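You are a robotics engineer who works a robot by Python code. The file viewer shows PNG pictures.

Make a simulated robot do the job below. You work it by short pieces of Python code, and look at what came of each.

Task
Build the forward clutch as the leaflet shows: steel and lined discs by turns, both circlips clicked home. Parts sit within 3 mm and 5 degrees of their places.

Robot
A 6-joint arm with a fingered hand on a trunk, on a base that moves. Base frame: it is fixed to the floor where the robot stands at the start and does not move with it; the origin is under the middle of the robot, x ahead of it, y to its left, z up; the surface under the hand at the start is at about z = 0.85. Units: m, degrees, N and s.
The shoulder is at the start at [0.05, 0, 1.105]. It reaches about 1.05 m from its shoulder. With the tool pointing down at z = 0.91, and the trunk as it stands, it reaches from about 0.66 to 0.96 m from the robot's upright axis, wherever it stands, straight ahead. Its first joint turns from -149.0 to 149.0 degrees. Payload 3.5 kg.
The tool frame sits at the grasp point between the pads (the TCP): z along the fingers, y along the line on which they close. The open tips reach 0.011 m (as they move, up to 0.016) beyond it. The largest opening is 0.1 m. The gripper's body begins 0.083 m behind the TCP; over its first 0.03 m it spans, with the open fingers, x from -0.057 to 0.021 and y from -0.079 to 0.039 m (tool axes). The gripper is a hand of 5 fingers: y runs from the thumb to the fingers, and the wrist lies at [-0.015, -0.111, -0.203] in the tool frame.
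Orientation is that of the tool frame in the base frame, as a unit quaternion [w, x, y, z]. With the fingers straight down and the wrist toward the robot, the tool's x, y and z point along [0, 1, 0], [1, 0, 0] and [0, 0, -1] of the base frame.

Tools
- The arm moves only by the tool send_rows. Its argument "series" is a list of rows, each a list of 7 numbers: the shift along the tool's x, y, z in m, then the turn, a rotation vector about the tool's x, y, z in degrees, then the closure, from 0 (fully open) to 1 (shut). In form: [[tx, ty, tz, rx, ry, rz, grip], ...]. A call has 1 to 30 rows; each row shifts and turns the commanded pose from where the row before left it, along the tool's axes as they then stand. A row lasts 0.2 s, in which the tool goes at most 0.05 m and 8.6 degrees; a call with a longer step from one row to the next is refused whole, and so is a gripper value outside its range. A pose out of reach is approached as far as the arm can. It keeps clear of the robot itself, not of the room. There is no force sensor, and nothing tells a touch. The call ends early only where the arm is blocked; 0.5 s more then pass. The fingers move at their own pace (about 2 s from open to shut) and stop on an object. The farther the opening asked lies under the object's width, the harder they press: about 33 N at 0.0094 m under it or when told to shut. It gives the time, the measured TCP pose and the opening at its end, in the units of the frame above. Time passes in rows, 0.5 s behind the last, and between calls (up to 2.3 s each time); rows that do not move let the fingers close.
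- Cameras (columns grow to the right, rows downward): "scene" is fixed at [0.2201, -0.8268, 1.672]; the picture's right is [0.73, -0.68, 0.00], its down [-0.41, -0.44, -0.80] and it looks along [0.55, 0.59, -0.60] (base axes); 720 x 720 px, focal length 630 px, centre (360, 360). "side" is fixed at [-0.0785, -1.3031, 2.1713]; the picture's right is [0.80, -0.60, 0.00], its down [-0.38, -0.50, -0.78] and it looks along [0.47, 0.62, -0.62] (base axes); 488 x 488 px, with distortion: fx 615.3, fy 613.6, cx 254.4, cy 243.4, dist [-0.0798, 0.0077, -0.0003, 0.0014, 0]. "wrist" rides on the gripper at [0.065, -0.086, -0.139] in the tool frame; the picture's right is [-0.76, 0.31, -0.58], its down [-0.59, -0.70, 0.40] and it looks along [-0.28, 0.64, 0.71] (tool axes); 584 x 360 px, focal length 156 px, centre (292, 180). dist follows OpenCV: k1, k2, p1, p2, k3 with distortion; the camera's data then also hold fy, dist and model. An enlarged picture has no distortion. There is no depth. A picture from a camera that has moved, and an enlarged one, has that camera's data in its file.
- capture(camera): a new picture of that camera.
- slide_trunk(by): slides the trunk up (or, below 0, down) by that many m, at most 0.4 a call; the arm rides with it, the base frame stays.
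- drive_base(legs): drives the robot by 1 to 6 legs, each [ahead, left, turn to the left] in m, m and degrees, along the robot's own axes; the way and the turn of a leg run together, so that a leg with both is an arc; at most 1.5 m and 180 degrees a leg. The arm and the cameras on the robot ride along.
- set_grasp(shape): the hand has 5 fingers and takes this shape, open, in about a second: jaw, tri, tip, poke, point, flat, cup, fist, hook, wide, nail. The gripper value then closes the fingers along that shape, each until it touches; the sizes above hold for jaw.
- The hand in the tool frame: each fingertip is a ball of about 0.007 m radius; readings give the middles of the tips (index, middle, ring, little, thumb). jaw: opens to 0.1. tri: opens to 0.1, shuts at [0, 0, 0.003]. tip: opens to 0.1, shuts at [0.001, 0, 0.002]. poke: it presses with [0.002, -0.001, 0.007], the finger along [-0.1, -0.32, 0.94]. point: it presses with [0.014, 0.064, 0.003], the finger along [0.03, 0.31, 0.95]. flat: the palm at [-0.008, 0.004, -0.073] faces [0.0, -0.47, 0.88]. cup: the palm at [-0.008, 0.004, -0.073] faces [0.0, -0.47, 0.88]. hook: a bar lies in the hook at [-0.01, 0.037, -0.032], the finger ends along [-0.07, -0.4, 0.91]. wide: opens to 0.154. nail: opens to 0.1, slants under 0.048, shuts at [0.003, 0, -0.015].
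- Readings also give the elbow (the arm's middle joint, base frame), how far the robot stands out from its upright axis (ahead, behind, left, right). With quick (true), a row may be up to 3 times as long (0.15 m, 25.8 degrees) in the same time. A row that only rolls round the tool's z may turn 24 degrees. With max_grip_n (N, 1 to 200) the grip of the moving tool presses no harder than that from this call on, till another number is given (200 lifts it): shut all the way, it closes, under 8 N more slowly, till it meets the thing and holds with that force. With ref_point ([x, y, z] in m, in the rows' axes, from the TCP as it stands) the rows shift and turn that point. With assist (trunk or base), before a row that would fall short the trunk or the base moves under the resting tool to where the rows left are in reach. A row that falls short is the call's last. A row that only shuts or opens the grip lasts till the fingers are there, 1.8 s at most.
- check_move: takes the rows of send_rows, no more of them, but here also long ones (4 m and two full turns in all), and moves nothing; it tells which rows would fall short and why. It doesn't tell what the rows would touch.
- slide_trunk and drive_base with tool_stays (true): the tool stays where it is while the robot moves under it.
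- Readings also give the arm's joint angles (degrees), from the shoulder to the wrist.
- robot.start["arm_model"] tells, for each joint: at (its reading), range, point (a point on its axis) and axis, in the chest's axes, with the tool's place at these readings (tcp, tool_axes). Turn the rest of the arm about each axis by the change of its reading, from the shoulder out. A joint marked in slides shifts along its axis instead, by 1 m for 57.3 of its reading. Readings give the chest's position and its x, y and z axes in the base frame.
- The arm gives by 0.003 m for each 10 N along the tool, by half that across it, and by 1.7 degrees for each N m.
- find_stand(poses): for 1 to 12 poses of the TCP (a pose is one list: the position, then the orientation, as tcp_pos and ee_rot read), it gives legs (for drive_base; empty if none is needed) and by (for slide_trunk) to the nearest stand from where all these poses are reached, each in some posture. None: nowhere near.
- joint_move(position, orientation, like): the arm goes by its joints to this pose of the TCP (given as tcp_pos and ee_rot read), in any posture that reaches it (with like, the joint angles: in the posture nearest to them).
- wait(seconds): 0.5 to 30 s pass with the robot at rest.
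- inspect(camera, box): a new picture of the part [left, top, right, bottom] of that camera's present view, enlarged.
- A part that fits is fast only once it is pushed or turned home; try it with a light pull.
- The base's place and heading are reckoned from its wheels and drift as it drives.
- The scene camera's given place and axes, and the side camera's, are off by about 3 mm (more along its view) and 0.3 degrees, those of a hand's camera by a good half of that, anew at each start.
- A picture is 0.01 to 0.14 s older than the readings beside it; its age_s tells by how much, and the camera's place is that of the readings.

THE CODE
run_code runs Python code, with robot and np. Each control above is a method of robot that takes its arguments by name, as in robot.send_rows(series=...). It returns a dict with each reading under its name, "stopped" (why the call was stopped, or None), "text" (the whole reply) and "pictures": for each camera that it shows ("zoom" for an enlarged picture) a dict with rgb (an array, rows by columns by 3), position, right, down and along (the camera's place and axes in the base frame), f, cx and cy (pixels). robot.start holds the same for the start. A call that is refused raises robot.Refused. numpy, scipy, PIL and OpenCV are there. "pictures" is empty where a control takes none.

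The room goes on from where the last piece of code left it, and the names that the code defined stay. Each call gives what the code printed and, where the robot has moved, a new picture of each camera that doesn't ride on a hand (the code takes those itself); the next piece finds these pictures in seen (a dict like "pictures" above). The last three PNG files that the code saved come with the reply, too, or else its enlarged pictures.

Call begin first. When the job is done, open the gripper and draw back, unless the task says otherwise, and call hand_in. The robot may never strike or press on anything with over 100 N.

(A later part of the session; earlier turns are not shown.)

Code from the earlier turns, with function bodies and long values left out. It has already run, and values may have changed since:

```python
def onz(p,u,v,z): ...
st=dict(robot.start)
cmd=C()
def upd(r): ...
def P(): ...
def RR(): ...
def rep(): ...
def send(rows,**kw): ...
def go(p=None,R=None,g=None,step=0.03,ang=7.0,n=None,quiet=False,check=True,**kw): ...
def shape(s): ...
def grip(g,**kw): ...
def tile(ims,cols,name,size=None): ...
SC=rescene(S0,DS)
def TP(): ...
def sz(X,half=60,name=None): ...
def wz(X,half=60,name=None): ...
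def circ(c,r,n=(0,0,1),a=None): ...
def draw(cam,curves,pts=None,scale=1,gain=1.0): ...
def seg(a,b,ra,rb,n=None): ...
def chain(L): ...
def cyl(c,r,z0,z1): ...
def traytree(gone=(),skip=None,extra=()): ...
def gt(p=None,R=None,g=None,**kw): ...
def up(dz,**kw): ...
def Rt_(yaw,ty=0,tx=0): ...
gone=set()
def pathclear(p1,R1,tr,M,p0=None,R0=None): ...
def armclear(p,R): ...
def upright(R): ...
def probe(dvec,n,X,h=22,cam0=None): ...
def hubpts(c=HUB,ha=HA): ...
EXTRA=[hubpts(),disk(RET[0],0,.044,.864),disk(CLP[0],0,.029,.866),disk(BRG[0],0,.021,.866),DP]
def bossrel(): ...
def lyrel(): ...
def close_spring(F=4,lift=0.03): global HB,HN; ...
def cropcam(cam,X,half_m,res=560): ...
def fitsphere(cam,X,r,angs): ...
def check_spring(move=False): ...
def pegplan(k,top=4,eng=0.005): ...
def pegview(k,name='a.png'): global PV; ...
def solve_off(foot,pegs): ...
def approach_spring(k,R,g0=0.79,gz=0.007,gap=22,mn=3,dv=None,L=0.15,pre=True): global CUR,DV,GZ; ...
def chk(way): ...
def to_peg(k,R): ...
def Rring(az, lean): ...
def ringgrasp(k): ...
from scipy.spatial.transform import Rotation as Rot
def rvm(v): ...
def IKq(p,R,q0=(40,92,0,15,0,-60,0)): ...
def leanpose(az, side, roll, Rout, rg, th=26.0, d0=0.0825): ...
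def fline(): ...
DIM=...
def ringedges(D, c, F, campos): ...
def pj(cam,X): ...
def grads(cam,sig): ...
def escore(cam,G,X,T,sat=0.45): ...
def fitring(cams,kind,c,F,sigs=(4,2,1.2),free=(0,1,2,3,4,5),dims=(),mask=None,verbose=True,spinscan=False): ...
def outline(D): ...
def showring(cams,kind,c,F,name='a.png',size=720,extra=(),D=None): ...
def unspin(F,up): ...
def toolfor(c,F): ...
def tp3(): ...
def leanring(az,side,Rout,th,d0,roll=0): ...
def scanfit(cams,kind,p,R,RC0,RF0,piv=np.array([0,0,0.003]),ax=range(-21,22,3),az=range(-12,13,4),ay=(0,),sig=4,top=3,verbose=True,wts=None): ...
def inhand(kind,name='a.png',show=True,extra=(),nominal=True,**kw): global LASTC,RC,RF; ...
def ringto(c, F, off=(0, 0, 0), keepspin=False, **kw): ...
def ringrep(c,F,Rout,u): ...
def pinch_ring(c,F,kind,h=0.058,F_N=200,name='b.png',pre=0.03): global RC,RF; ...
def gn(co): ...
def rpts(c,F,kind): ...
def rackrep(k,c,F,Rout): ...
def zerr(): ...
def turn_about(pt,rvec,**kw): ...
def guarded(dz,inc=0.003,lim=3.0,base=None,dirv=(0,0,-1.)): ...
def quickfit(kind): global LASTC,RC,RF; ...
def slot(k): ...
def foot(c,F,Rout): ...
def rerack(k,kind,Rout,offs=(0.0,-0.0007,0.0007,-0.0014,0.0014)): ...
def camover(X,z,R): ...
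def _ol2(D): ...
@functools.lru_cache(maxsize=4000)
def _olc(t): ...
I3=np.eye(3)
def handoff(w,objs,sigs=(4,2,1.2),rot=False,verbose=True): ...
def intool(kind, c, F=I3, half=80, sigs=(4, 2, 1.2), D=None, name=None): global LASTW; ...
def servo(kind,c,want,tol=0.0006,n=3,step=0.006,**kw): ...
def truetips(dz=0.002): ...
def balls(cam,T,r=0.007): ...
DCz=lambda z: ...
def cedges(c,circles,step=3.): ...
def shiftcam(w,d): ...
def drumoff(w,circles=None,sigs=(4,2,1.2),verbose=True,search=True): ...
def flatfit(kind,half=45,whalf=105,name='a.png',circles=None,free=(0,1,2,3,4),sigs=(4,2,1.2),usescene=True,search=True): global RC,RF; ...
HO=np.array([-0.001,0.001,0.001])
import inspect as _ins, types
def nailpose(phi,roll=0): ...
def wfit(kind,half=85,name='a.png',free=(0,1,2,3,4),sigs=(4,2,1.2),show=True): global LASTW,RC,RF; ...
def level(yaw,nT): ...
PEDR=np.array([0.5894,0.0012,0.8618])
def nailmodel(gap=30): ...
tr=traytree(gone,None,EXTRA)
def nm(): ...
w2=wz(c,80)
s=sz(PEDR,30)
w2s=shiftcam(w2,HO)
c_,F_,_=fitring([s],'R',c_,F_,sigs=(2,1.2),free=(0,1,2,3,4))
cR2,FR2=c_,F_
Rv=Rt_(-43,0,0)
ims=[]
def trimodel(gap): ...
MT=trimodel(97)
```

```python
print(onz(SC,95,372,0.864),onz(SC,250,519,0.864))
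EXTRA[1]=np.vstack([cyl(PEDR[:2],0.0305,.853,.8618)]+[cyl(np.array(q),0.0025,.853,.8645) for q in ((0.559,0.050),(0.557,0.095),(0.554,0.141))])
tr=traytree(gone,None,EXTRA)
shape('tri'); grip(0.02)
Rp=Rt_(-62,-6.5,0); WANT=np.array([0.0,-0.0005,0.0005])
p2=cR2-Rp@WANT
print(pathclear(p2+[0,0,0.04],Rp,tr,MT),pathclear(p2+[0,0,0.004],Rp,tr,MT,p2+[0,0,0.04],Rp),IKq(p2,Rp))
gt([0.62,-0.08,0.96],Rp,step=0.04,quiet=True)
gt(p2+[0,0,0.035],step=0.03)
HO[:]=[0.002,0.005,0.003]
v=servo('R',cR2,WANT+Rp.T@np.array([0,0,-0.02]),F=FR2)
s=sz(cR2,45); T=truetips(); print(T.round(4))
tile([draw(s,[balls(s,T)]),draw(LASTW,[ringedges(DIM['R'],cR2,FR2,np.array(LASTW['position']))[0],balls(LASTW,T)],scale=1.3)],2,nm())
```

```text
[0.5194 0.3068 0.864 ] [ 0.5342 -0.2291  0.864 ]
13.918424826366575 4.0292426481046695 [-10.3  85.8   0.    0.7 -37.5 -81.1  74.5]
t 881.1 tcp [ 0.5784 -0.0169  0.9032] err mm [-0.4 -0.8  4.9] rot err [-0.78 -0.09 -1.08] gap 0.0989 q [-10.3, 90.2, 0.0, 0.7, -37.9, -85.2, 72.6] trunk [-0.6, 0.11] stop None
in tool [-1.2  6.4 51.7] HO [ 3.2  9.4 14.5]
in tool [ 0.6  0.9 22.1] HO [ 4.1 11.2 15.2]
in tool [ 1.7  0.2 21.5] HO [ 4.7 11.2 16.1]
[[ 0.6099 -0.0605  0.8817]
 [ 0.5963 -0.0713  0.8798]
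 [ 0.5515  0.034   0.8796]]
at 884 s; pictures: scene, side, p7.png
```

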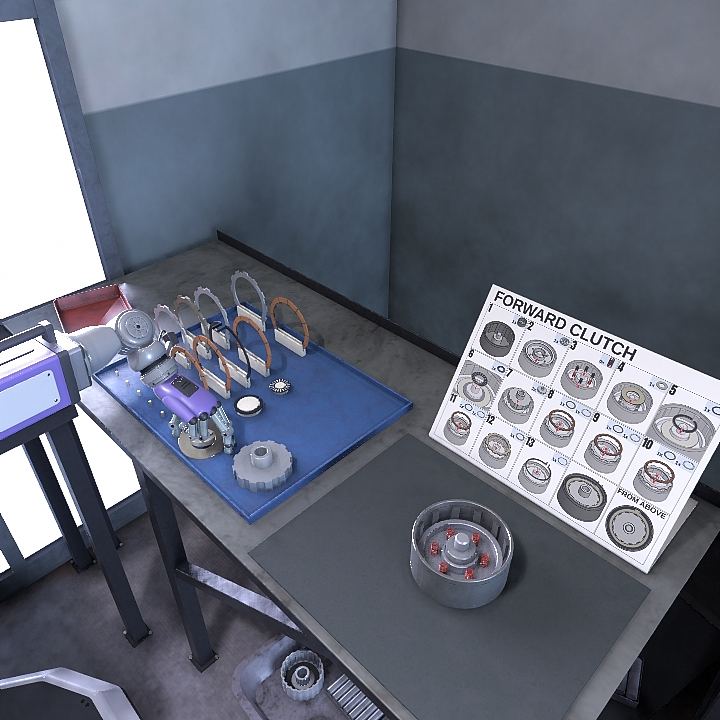

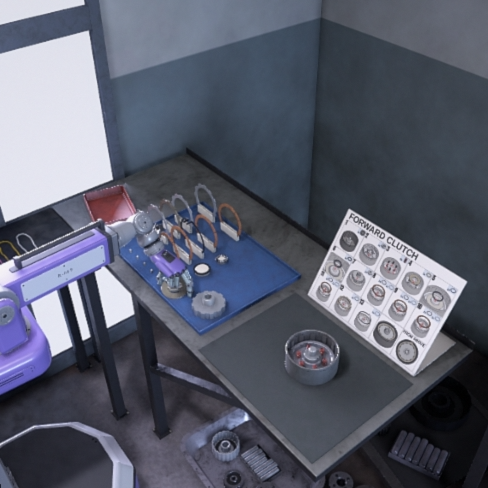

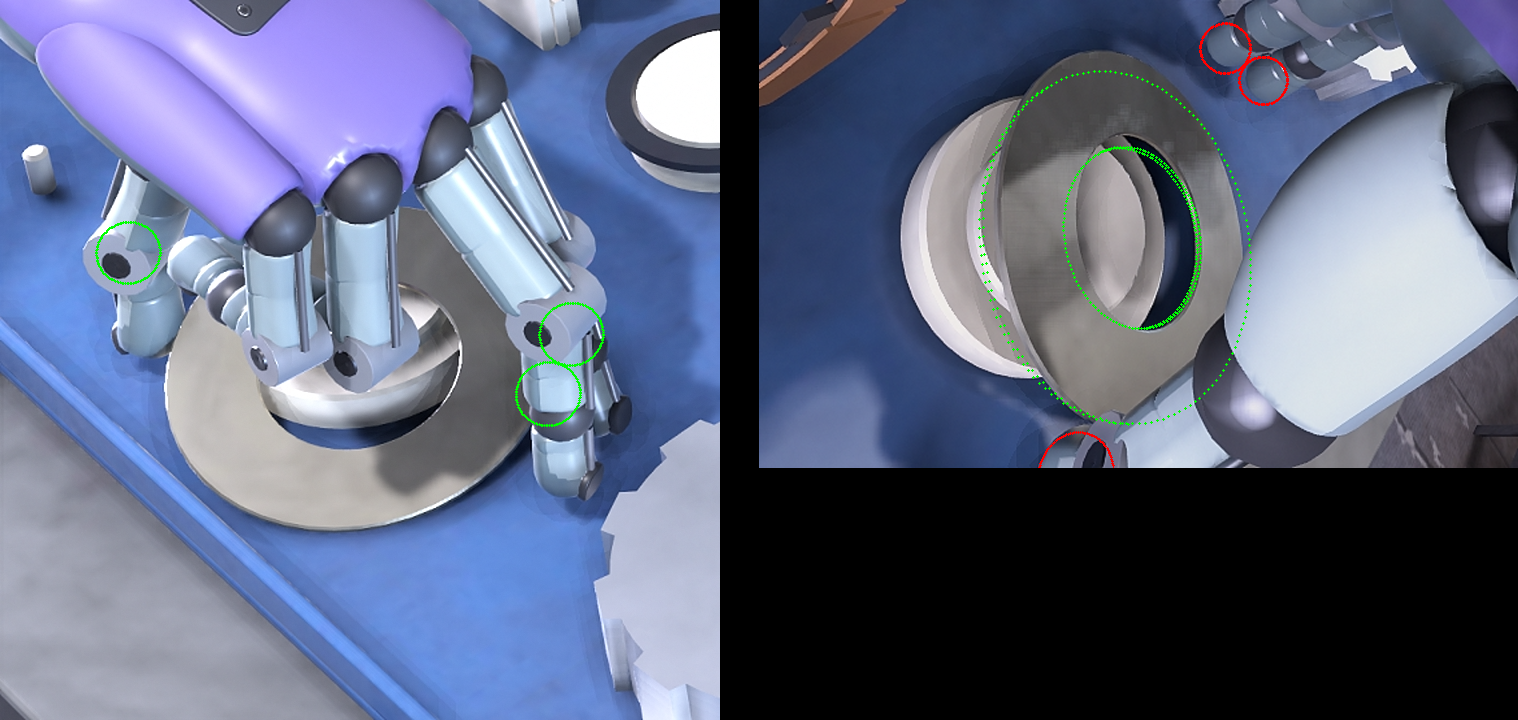

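```python
rep(); HO[:]=[0.002,0.005,0.003]
w=shiftcam(wz(cR2-HO,95),HO); s=sz(cR2,45)
out=[]
for t in (5,12,18):
    ax=np.array([0.85,-0.53,0]); F0=rvm(ax*t)
    c_,F_,_=fitring([s,w],'R',cR2,F0,sigs=(8,4,2,1.2),free=(0,1,2,3,4))
    out.append((escore(s,grads(s,1.2),*ringedges(DIM['R'],c_,F_,np.array(s['position']))),c_,F_))
_,c_,F_=max(out,key=lambda o:o[0])
T=truetips(); print(T.round(4))
showring([s,w],'R',c_,F_,name=nm(),size=800,extra=[balls(s,T)])
```

```text
t 883.9 tcp [ 0.5735 -0.0274  0.8717] err mm [-1.4  0.5  6.3] rot err [-0.58  0.07 -0.99] gap 0.0989 q [-9.0, 86.5, 0.0, 0.4, -37.9, -81.5, 73.8] trunk [-0.6, 0.11] stop None
ring c [ 0.5785 -0.0162  0.8613] n [-0.127 -0.196  0.972] score 0.764 {}
ring c [ 0.5788 -0.0161  0.8614] n [-0.123 -0.197  0.973] score 0.771 {}
ring c [ 0.5788 -0.0162  0.8614] n [-0.126 -0.196  0.972] score 0.767 {}
[[ 0.6071 -0.0667  0.8686]
 [ 0.5936 -0.0776  0.8667]
 [ 0.5487  0.0278  0.8665]]
at 884 s; pictures: p8.png
```

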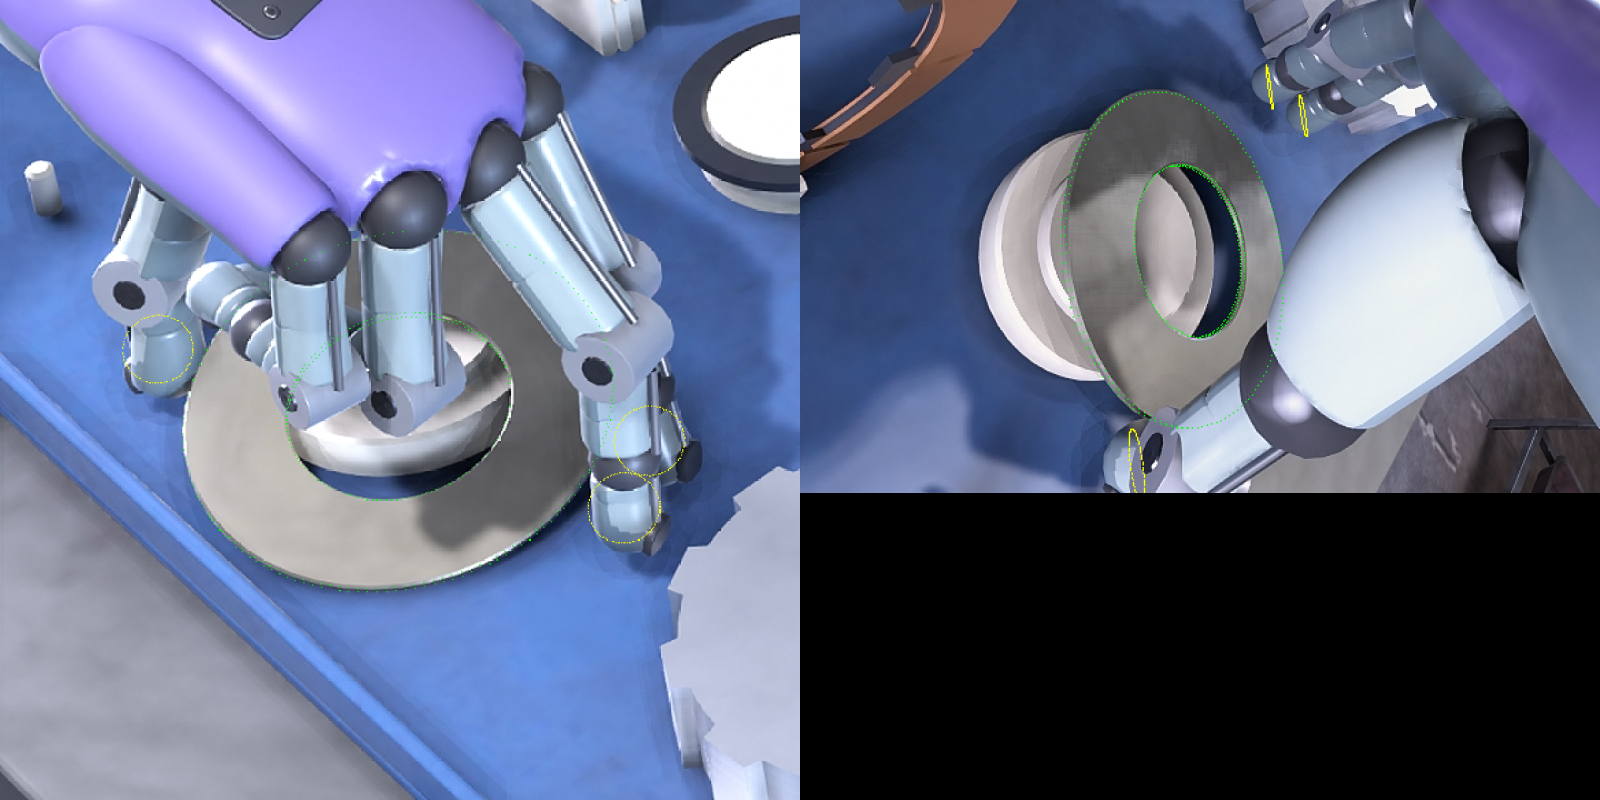

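```python
cR2,FR2=c_,F_
up(0.055,step=0.015,quiet=True)
shape('poke'); print((np.array(st['fingertips'])*1000).round(1))
Rp=Rt_(-64,-3,0); tipP=np.array([0.002,-0.001,0.0085])
dv=PEDR[:2]-cR2[:2]; L_=np.linalg.norm(dv); dv=np.r_[dv/L_,0]; print(dv,L_)
A=np.r_[cR2[:2],0]+dv*0.029; A[2]=0.8662; B=A+dv*L_
MP=MT[MT[:,2]<-0.05]
HO[:]=[0.002,0.004,0.0015]
pa=A-Rp@tipP-HO; pb=B-Rp@tipP-HO
print(pathclear(pb,Rp,tr,MP,pa,Rp),IKq(pa,Rp),IKq(pb,Rp))
gt(pa+[0,0,0.015],Rp,step=0.02)
v=intool('R',cR2,F=FR2)
p,R=TP(); tipw=p+HO+R@tipP; print(tipw,A)
s=sz(cR2,35); T=np.array([p+HO+R@(np.array(st['fingertips'][0])+[0,0,0.002])])
tile([draw(s,[balls(s,T)]),draw(LASTW,[ringedges(DIM['R'],cR2,FR2,np.array(LASTW['position']))[0],balls(LASTW,T)],scale=1.3)],2,nm())
```

```text
[[  2.2   4.2   0.9]
 [ -8.9  -8.1 -24.1]
 [-23.8 -15.  -36.2]
 [-37.4 -12.5 -40.2]
 [ 12.9  -0.1 -35.4]]
[0.533  0.8461 0.    ] 0.020533421452726214
15.817463067115431 [-11.6  86.8   0.    1.2 -37.  -81.1  78.6] [-13.2  86.8   0.    2.  -37.  -82.2  79.9]
t 887.9 tcp [0.5919 0.0035 0.8938] err mm [1.  0.  6.8] rot err [-0.71  0.36 -1.03] gap 0.0001 q [-12.0, 89.1, 0.0, 1.3, -37.4, -84.1, 78.0] trunk [-0.6, 0.11] stop None
in tool [-22.4  15.8  32.2] HO [2.1 5.2 1.7]
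[0.5944 0.0102 0.8835] [0.5939 0.0084 0.8662]
at 888 s; pictures: scene, side, p9.png
```

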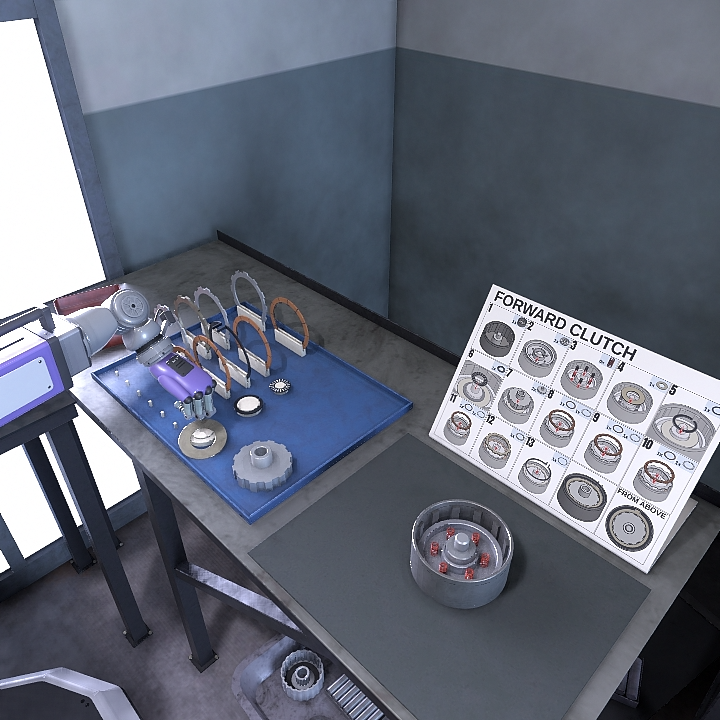

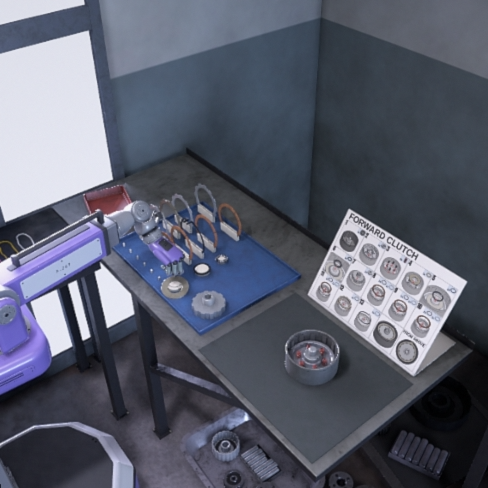

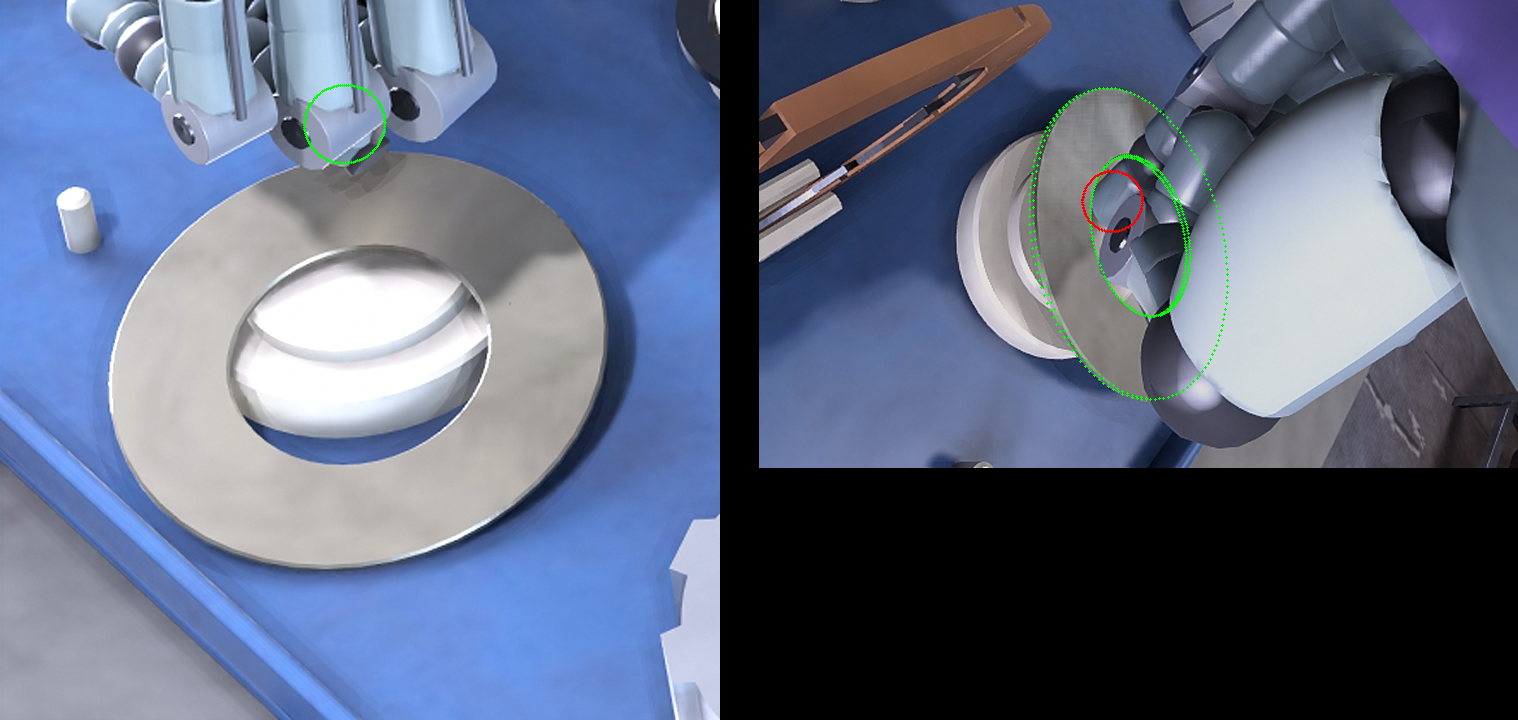

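```python
def ballw(i=0):
    p,R=TP(); return p+HO+R@(np.array(st['fingertips'][i])+[0,0,0.002])
b=ballw(); print(b)
go(cmd.p+[A[0]-b[0],A[1]-b[1],-0.006],step=0.004,quiet=True); print(ballw(),zerr())
e0=zerr()
guarded(0.012,inc=0.0015,lim=1.3,base=max(e0,5.5))
print(ballw(),zerr())
s=sz(cR2,35); c_,F_,_=fitring([s],'R',cR2+[0,0,0.003],I3,sigs=(6,3,1.2),free=(0,1,2,3,4))
showring([s],'R',c_,F_,name=nm())
```

```text
[0.5962 0.0092 0.8895]
[0.5938 0.009  0.8841] 8.006977042099184
free [np.float64(-1.3), np.float64(-2.1), np.float64(-2.5), np.float64(-3.2), np.float64(-3.3), np.float64(-1.7), np.float64(-0.9), np.float64(-2.6)]
[0.5918 0.0166 0.8755] 5.406977042098693
ring c [ 0.5787 -0.0155  0.8635] n [0.01  0.016 1.   ] score 0.804 {}
at 894 s; pictures: scene, side, p10.png
```

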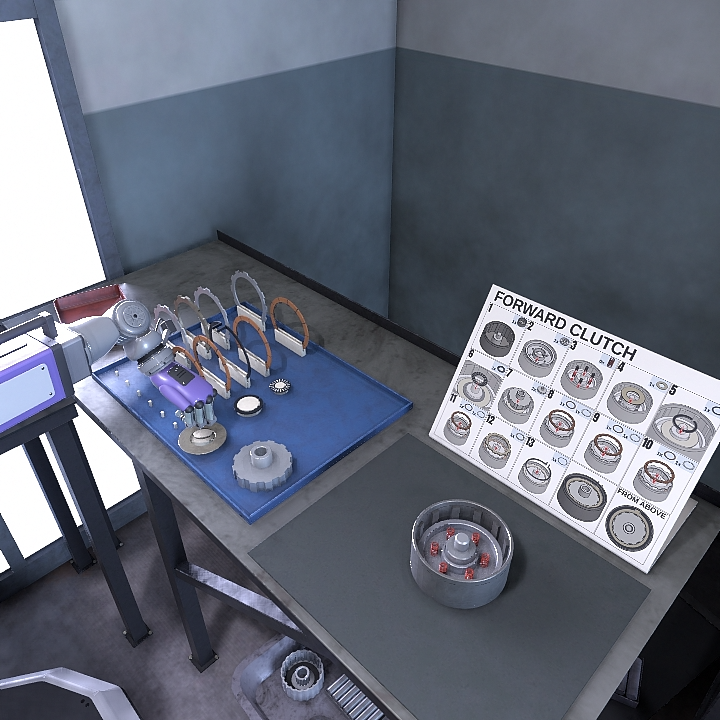

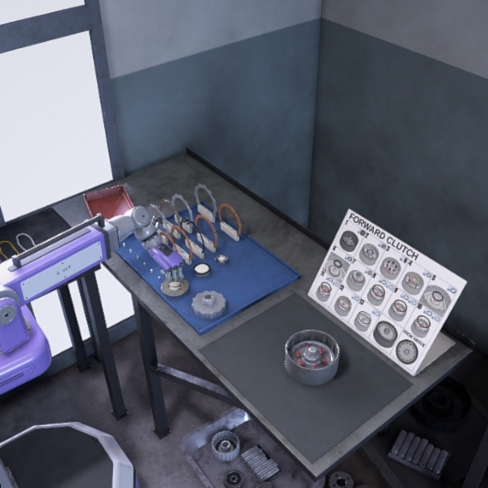

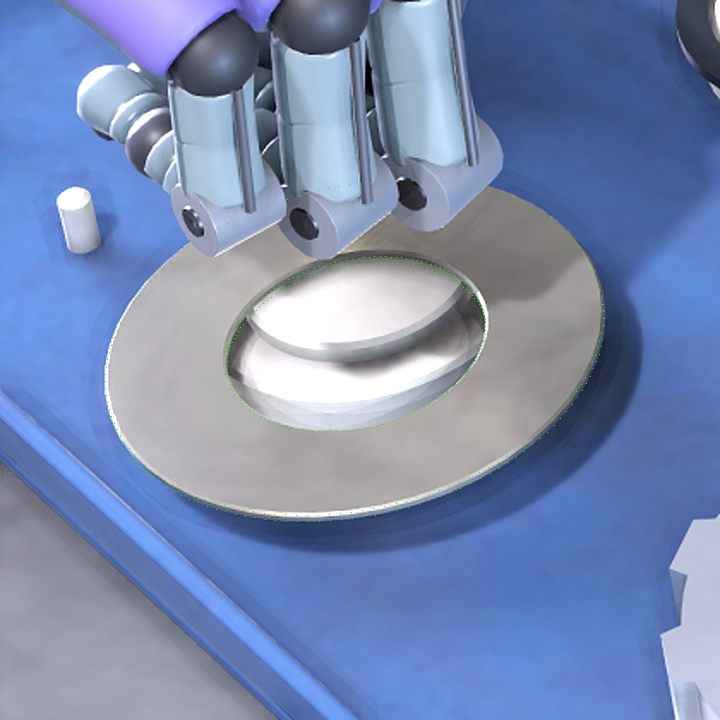

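```python
def trackR(c0,F0=I3,half=35,kind='R',free=(0,1,2,3,4),sigs=(8,4,2,1.2)):
    s=sz(c0,half); c_,F_,_=fitring([s],kind,c0,F0,sigs=sigs,free=free); return c_,F_,s
for i in range(3):
    d=np.r_[PEDR[:2]-c_[:2],0]; L_=np.linalg.norm(d); d=d/L_*min(L_,0.006)
    go(cmd.p+d,step=0.003,quiet=True); c_,F_,s=trackR(c_+d*0.6,F_); print('  ',ballw().round(4),zerr(),(c_-PEDR).round(4))
showring([s],'R',c_,F_,name=nm())
```

```text
ring c [ 0.5794 -0.0137  0.862 ] n [0.013 0.005 1.   ] score 0.814 {}
   [0.5944 0.0221 0.8753] 5.006977042098737 [-0.01   -0.0149  0.0002]
ring c [ 0.5819 -0.0086  0.8572] n [-0.01  -0.011  1.   ] score 0.896 {}
   [0.5993 0.0264 0.8744] 6.006977042098738 [-0.0075 -0.0098 -0.0046]
ring c [ 0.5804 -0.0117  0.8531] n [-0.11  -0.22   0.969] score 0.864 {}
   [0.6038 0.0246 0.8737] 7.506977042098684 [-0.009  -0.0129 -0.0087]
at 897 s; pictures: scene, side, p11.png
```

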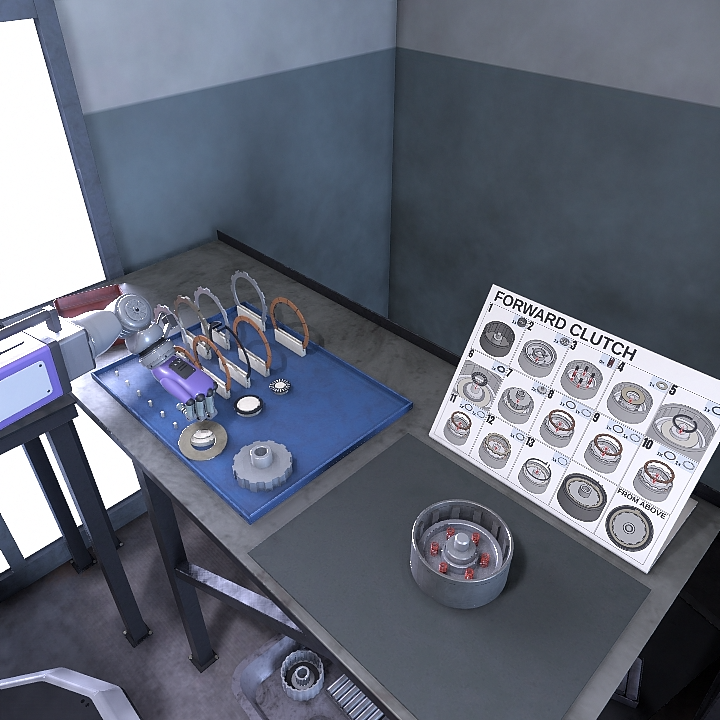

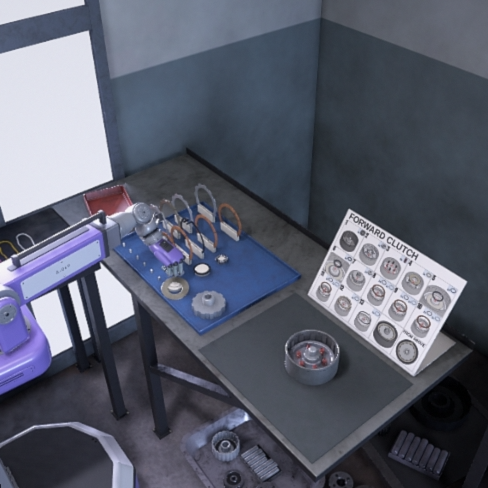

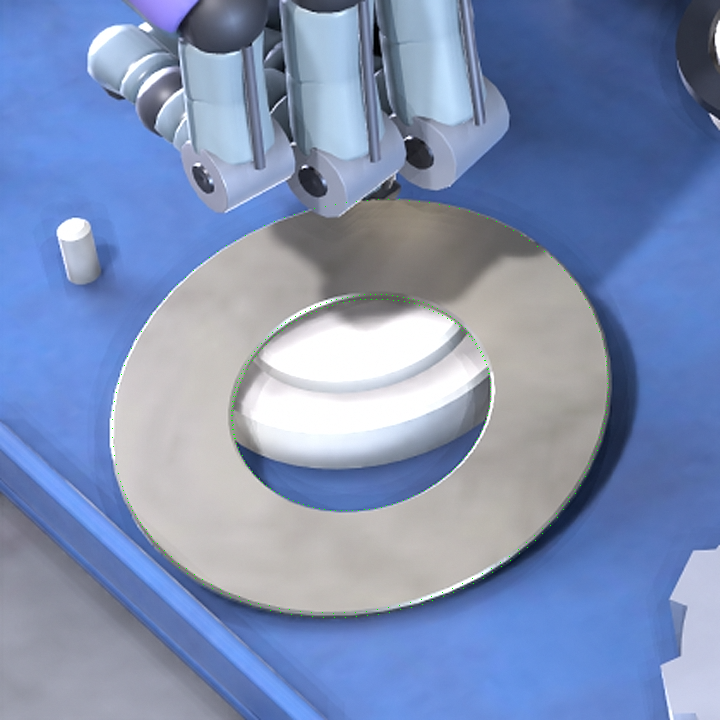

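```python
up(0.03,step=0.01,quiet=True); up(0.07,step=0.03,quiet=True)
gt([0.68,-0.15,1.0],Rt_(-35,0,0),step=0.04)
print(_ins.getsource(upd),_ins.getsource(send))
e_p=P()-cmd.p; e_R=RR()@cmd.R.T; b0=np.array(st['robot x, y, heading']); P0_=P(); R0_=RR()
r=robot.drive_base(legs=[[-0.055,-0.08,0]]); upd(r); print(r['text'][:900])
b1=np.array(st['robot x, y, heading']); print(b0,b1,P()-P0_,Rot.from_matrix(RR()@R0_.T).as_rotvec(degrees=True))
cmd.p=P()-e_p; cmd.R=e_R.T@RR()
```

```text
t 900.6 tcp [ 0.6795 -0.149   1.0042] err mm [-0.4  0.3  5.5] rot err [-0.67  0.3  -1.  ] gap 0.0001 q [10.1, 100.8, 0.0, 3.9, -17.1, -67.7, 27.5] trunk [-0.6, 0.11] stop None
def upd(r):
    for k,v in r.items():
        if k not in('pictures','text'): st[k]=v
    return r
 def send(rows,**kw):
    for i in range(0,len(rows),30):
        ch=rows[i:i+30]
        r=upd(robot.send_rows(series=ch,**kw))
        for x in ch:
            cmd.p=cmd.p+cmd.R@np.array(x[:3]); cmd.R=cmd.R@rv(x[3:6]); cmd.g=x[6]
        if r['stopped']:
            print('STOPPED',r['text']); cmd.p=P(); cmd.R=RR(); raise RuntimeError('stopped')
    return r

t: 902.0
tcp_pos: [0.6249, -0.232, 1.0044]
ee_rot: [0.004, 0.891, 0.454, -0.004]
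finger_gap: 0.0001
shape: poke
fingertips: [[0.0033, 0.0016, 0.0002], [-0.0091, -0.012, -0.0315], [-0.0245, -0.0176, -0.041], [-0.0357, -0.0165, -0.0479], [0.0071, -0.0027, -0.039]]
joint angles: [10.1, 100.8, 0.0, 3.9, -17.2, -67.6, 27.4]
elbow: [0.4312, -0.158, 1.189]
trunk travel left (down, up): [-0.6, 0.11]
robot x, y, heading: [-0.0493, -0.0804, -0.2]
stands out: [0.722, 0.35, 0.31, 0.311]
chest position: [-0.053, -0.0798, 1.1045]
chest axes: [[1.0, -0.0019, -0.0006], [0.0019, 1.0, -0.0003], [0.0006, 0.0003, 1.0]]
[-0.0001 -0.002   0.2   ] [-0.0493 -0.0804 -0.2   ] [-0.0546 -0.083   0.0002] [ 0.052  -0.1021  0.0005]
at 902 s; pictures: scene, side
```

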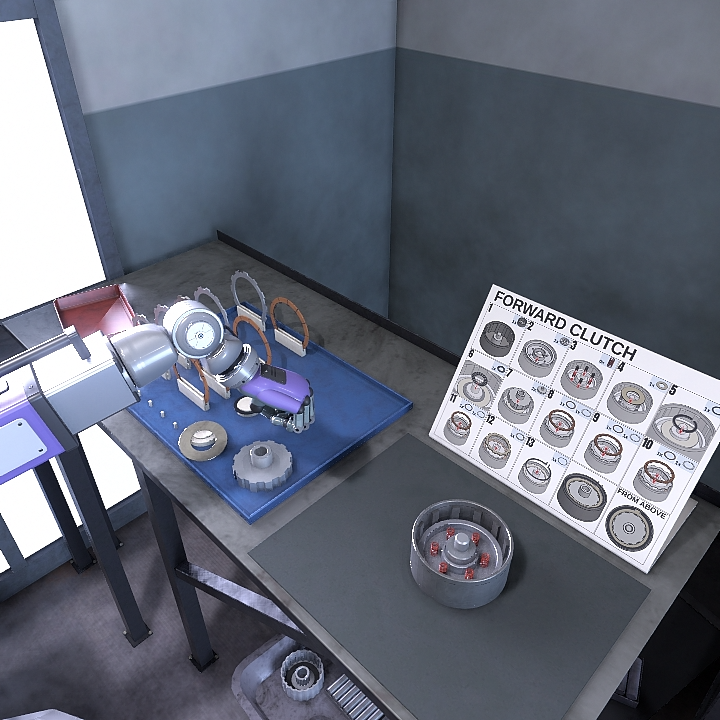

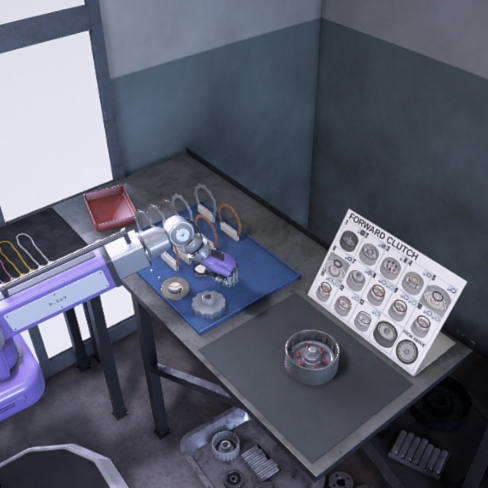

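```python
shape('tri'); grip(0.02)
cR2=np.array([0.5775,-0.018,0.8608]); FR2=F_
Rp=Rt_(-30,-2,0); p2=cR2.copy()
print(pathclear(p2+[0,0,0.04],Rp,tr,MT),pathclear(p2+[0,0,0.006],Rp,tr,MT,p2+[0,0,0.04],Rp),IKq(p2,Rp),armclear(p2,Rp))
gt(p2+[0,0,0.07],Rp,step=0.04,quiet=True)
gt(p2+[0,0,0.035],step=0.02)
HO[:]=[0.0,0.003,0.002]
w=shiftcam(wz(cR2-HO,95),HO); s=sz(cR2,45)
T=truetips(); print(T.round(4))
tile([draw(s,[ringedges(DIM['R'],cR2,FR2,np.array(s['position']))[0],balls(s,T)]),draw(w,[ringedges(DIM['R'],cR2,FR2,np.array(w['position']))[0],circ(PEDR,0.0305)],scale=1.3)],2,nm())
```

```text
23.953049705680648 1.6037907095268755 [-13.2  85.3   0.    0.9 -29.6 -61.   51.4] 127.86441449109054
t 906.5 tcp [ 0.5821 -0.0176  0.8967] err mm [ 4.7 -0.3  2.2] rot err [-0.81  0.16 -1.17] gap 0.0996 q [-13.5, 89.5, 0.0, 1.1, -29.7, -65.7, 50.2] trunk [-0.6, 0.11] stop None
[[ 0.6305 -0.0348  0.8952]
 [ 0.6228 -0.0506  0.8921]
 [ 0.5306  0.0139  0.8928]]
at 907 s; pictures: scene, side, p12.png
```

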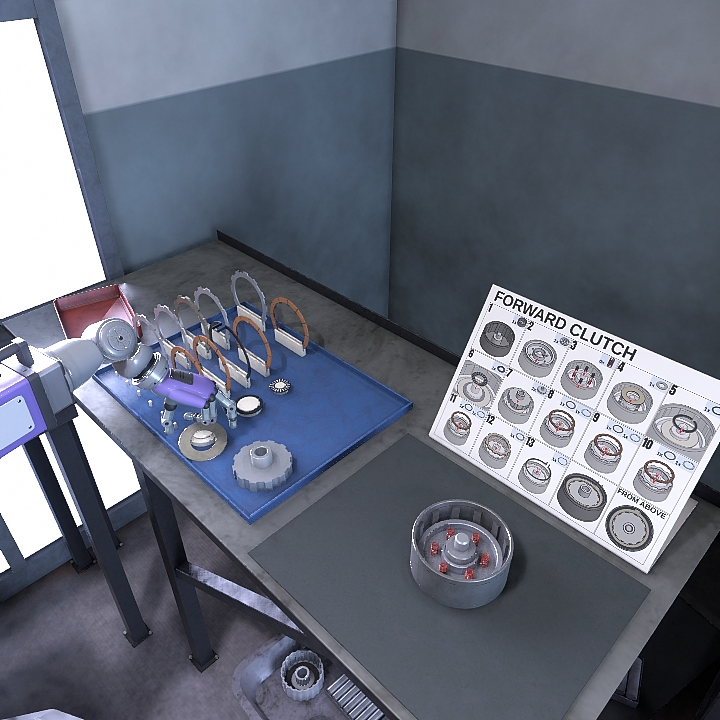

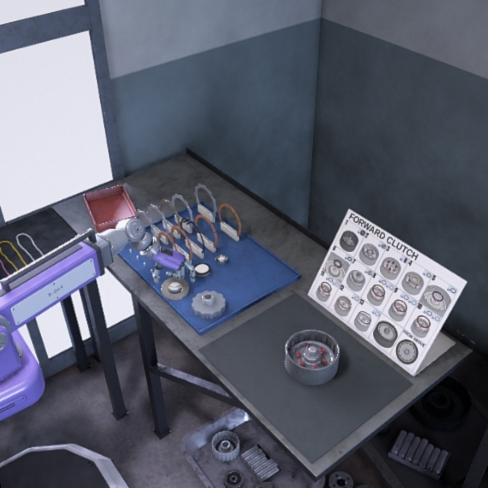

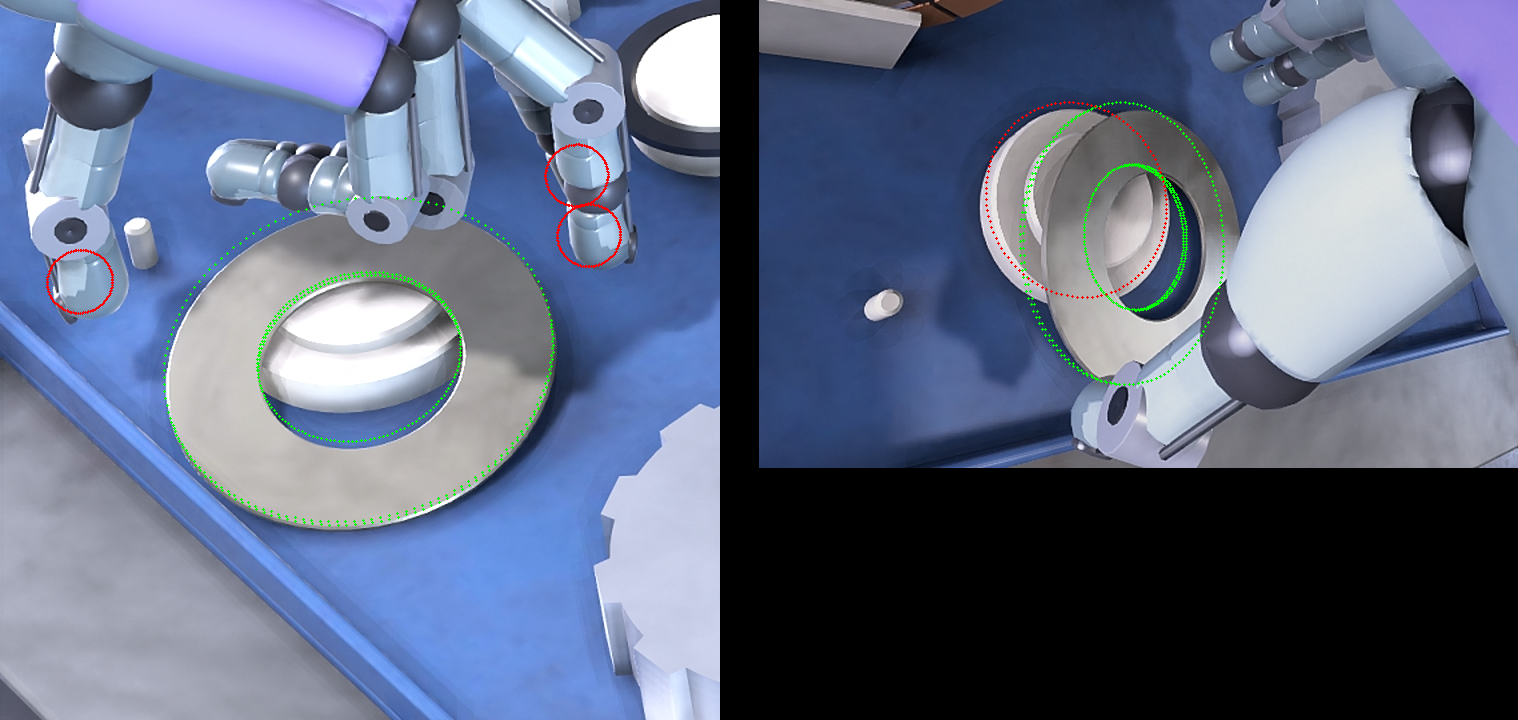

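```python
grip(0.06)
Rp=Rt_(-43,-2,0)
gt(cR2+[0.003,0.003,0.035],Rp,step=0.01,quiet=True)
s=sz(cR2,45)
# scene fit with the low edge held on the floor
c_,F_,_=fitring([s],'R',cR2,FR2,sigs=(4,2,1.2),free=(0,1,3,4))
w0=wz(cR2-HO,95); w=shiftcam(w0,HO)
d=handoff(w,[(DIM['R'],c_,F_)],sigs=(8,4,2,1.2)); print('HO',(HO+d).round(4),'low edge z',c_[2]-0.0435*np.hypot(F_[0,2],F_[1,2]))
w=shiftcam(w0,HO+d)
HO0=HO.copy(); HO[:]=HO+d; T=truetips(); print(T.round(4))
tile([draw(s,[ringedges(DIM['R'],c_,F_,np.array(s['position']))[0],balls(s,T)]),draw(w,[ringedges(DIM['R'],c_,F_,np.array(w['position']))[0],circ(PEDR,0.0305),circ([0.559,0.05,0.8645],0.0025)],scale=1.5)],2,nm())
```

```text
ring c [ 0.5768 -0.0194  0.8604] n [-0.112 -0.212  0.971] score 0.920 {}
hand off [ 2.2  2.7 -3.5] score 0.846
HO [ 0.0022  0.0057 -0.0015] low edge z 0.8499681308778674
[[ 0.6285 -0.0391  0.8919]
 [ 0.6173 -0.0523  0.889 ]
 [ 0.5449  0.0294  0.8892]]
at 909 s; pictures: scene, side, p13.png
```

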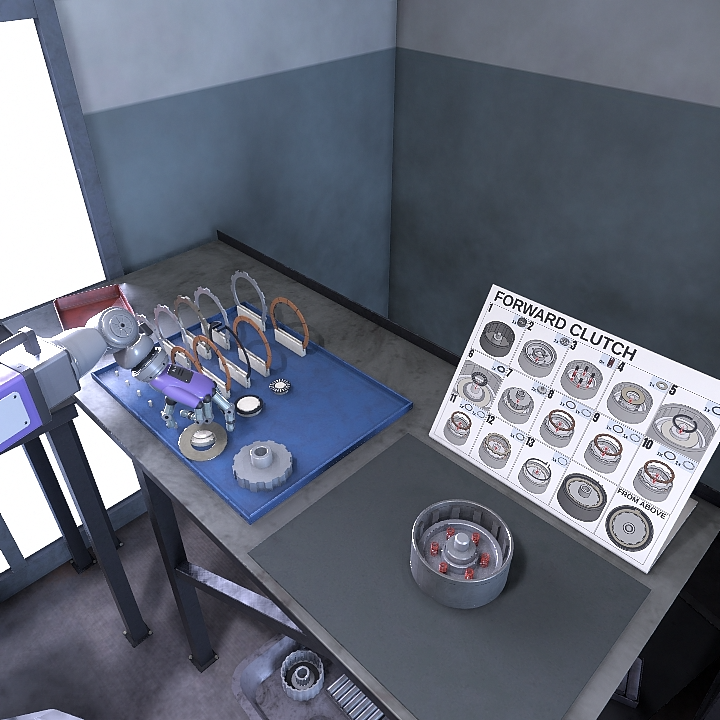

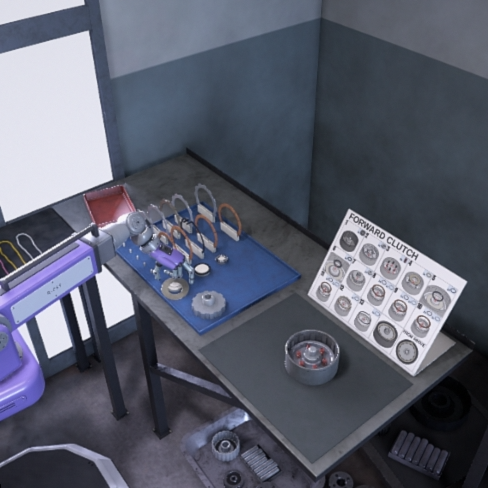

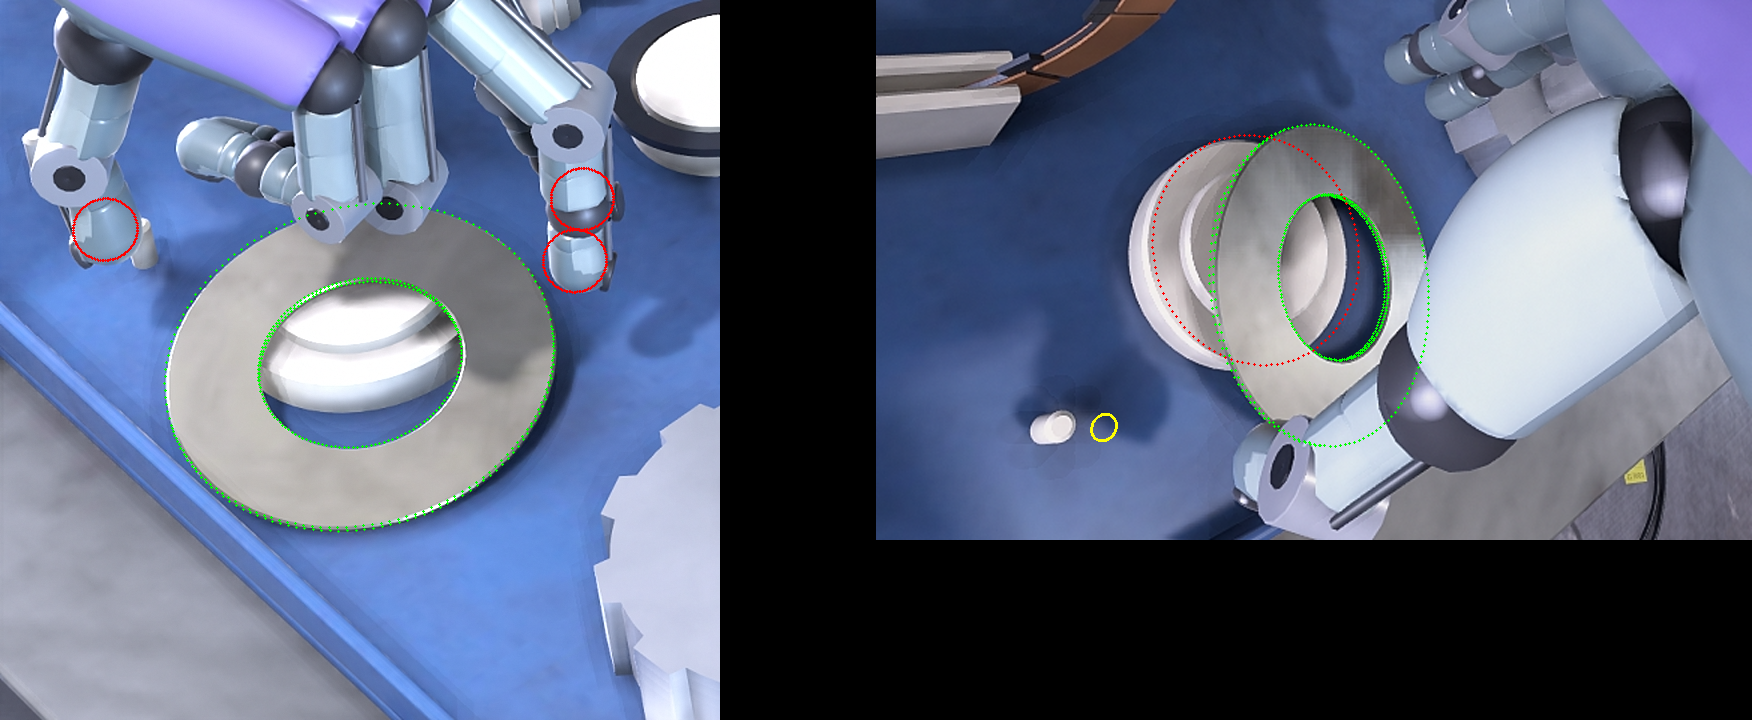

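```python
cam0=np.array(s['position']); ims=[]
for z in (0.8625,0.864):
    c2=cam0+(c_-cam0)*(z-cam0[2])/(c_[2]-cam0[2])
    w=shiftcam(w0,HO); d=handoff(w,[(DIM['R'],c2,F_)],sigs=(6,3,1.2)); print(c2.round(4),'HO',(HO+d).round(4))
    w=shiftcam(w0,HO+d)
    ims.append(draw(w,[ringedges(DIM['R'],c2,F_,np.array(w['position']))[0],circ(PEDR,0.0305),circ([0.559,0.05,0.8645],0.0025),circ([PEDR[0],PEDR[1],0.853],0.0305)],scale=1.5))
tile(ims,2,nm())
```

```text
hand off [-0.7 -0.8  3.5] score 0.842
[ 0.5758 -0.0215  0.8625] HO [0.0015 0.005  0.002 ]
hand off [-1.4 -2.2  5.2] score 0.842
[ 0.5752 -0.023   0.864 ] HO [0.0009 0.0036 0.0037]
at 909 s; pictures: p14.png
```

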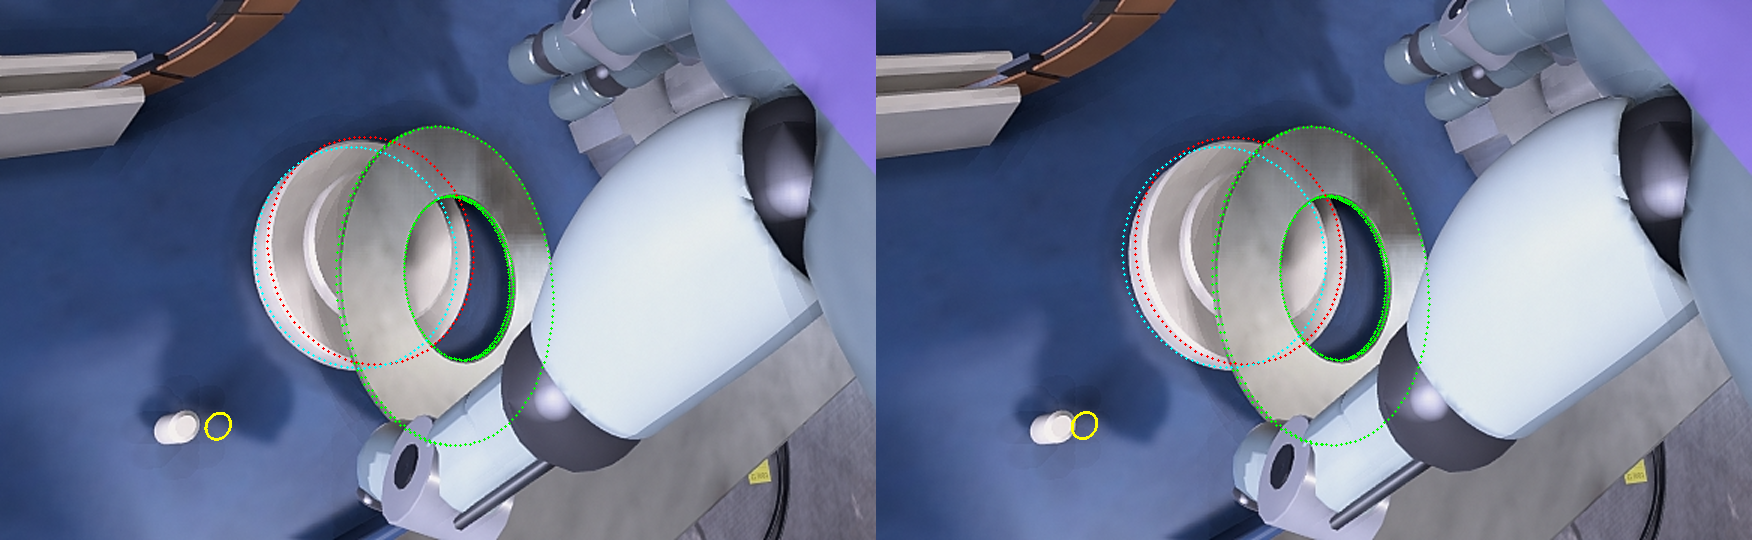

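```python
cR2=np.array([0.5758,-0.0215,0.8625]); FR2=F_; HO[:]=[0.0015,0.005,0.002]
WANT=np.array([-0.0065,-0.0008,0.0025])
v=servo('R',cR2,WANT+cmd.R.T@np.array([0,0,-0.016]),F=FR2,half=95,n=2)
print(truetips().round(4))
guarded(0.011,inc=0.004,lim=3.0)
v=intool('R',cR2,F=FR2,half=95); T=truetips(); print(T.round(4),zerr())
print('radial gaps',[round((np.linalg.norm((t-cR2)@FR2[:,:2])-0.0505)*1000,1) for t in T],'heights over plate',[round((t-cR2)@FR2[:,2]*1000,1) for t in T])
s=sz(cR2,45)
tile([draw(s,[balls(s,T)]),draw(LASTW,[ringedges(DIM['R'],cR2,FR2,np.array(LASTW['position']))[0],balls(LASTW,T)],scale=1.4)],2,nm())
```

```text
in tool [-11.7   2.3  35.3] HO [1.1 4.  1.3]
in tool [-6.  -0.3 18.3] HO [1.1 4.1 1.1]
[[ 0.625  -0.0472  0.878 ]
 [ 0.6138 -0.0605  0.875 ]
 [ 0.5413  0.0212  0.8752]]
free [np.float64(-1.2), np.float64(-0.4), np.float64(0.5)]
in tool [-6.   0.1  8.8] HO [0.1 3.9 2.3]
[[ 0.6244 -0.0473  0.8685]
 [ 0.6132 -0.0605  0.8655]
 [ 0.5408  0.0212  0.8657]] 3.697969374848009
radial gaps [np.float64(4.5), np.float64(3.2), np.float64(4.8)] heights over plate [np.float64(5.8), np.float64(7.0), np.float64(-2.0)]
at 912 s; pictures: scene, side, p15.png
```

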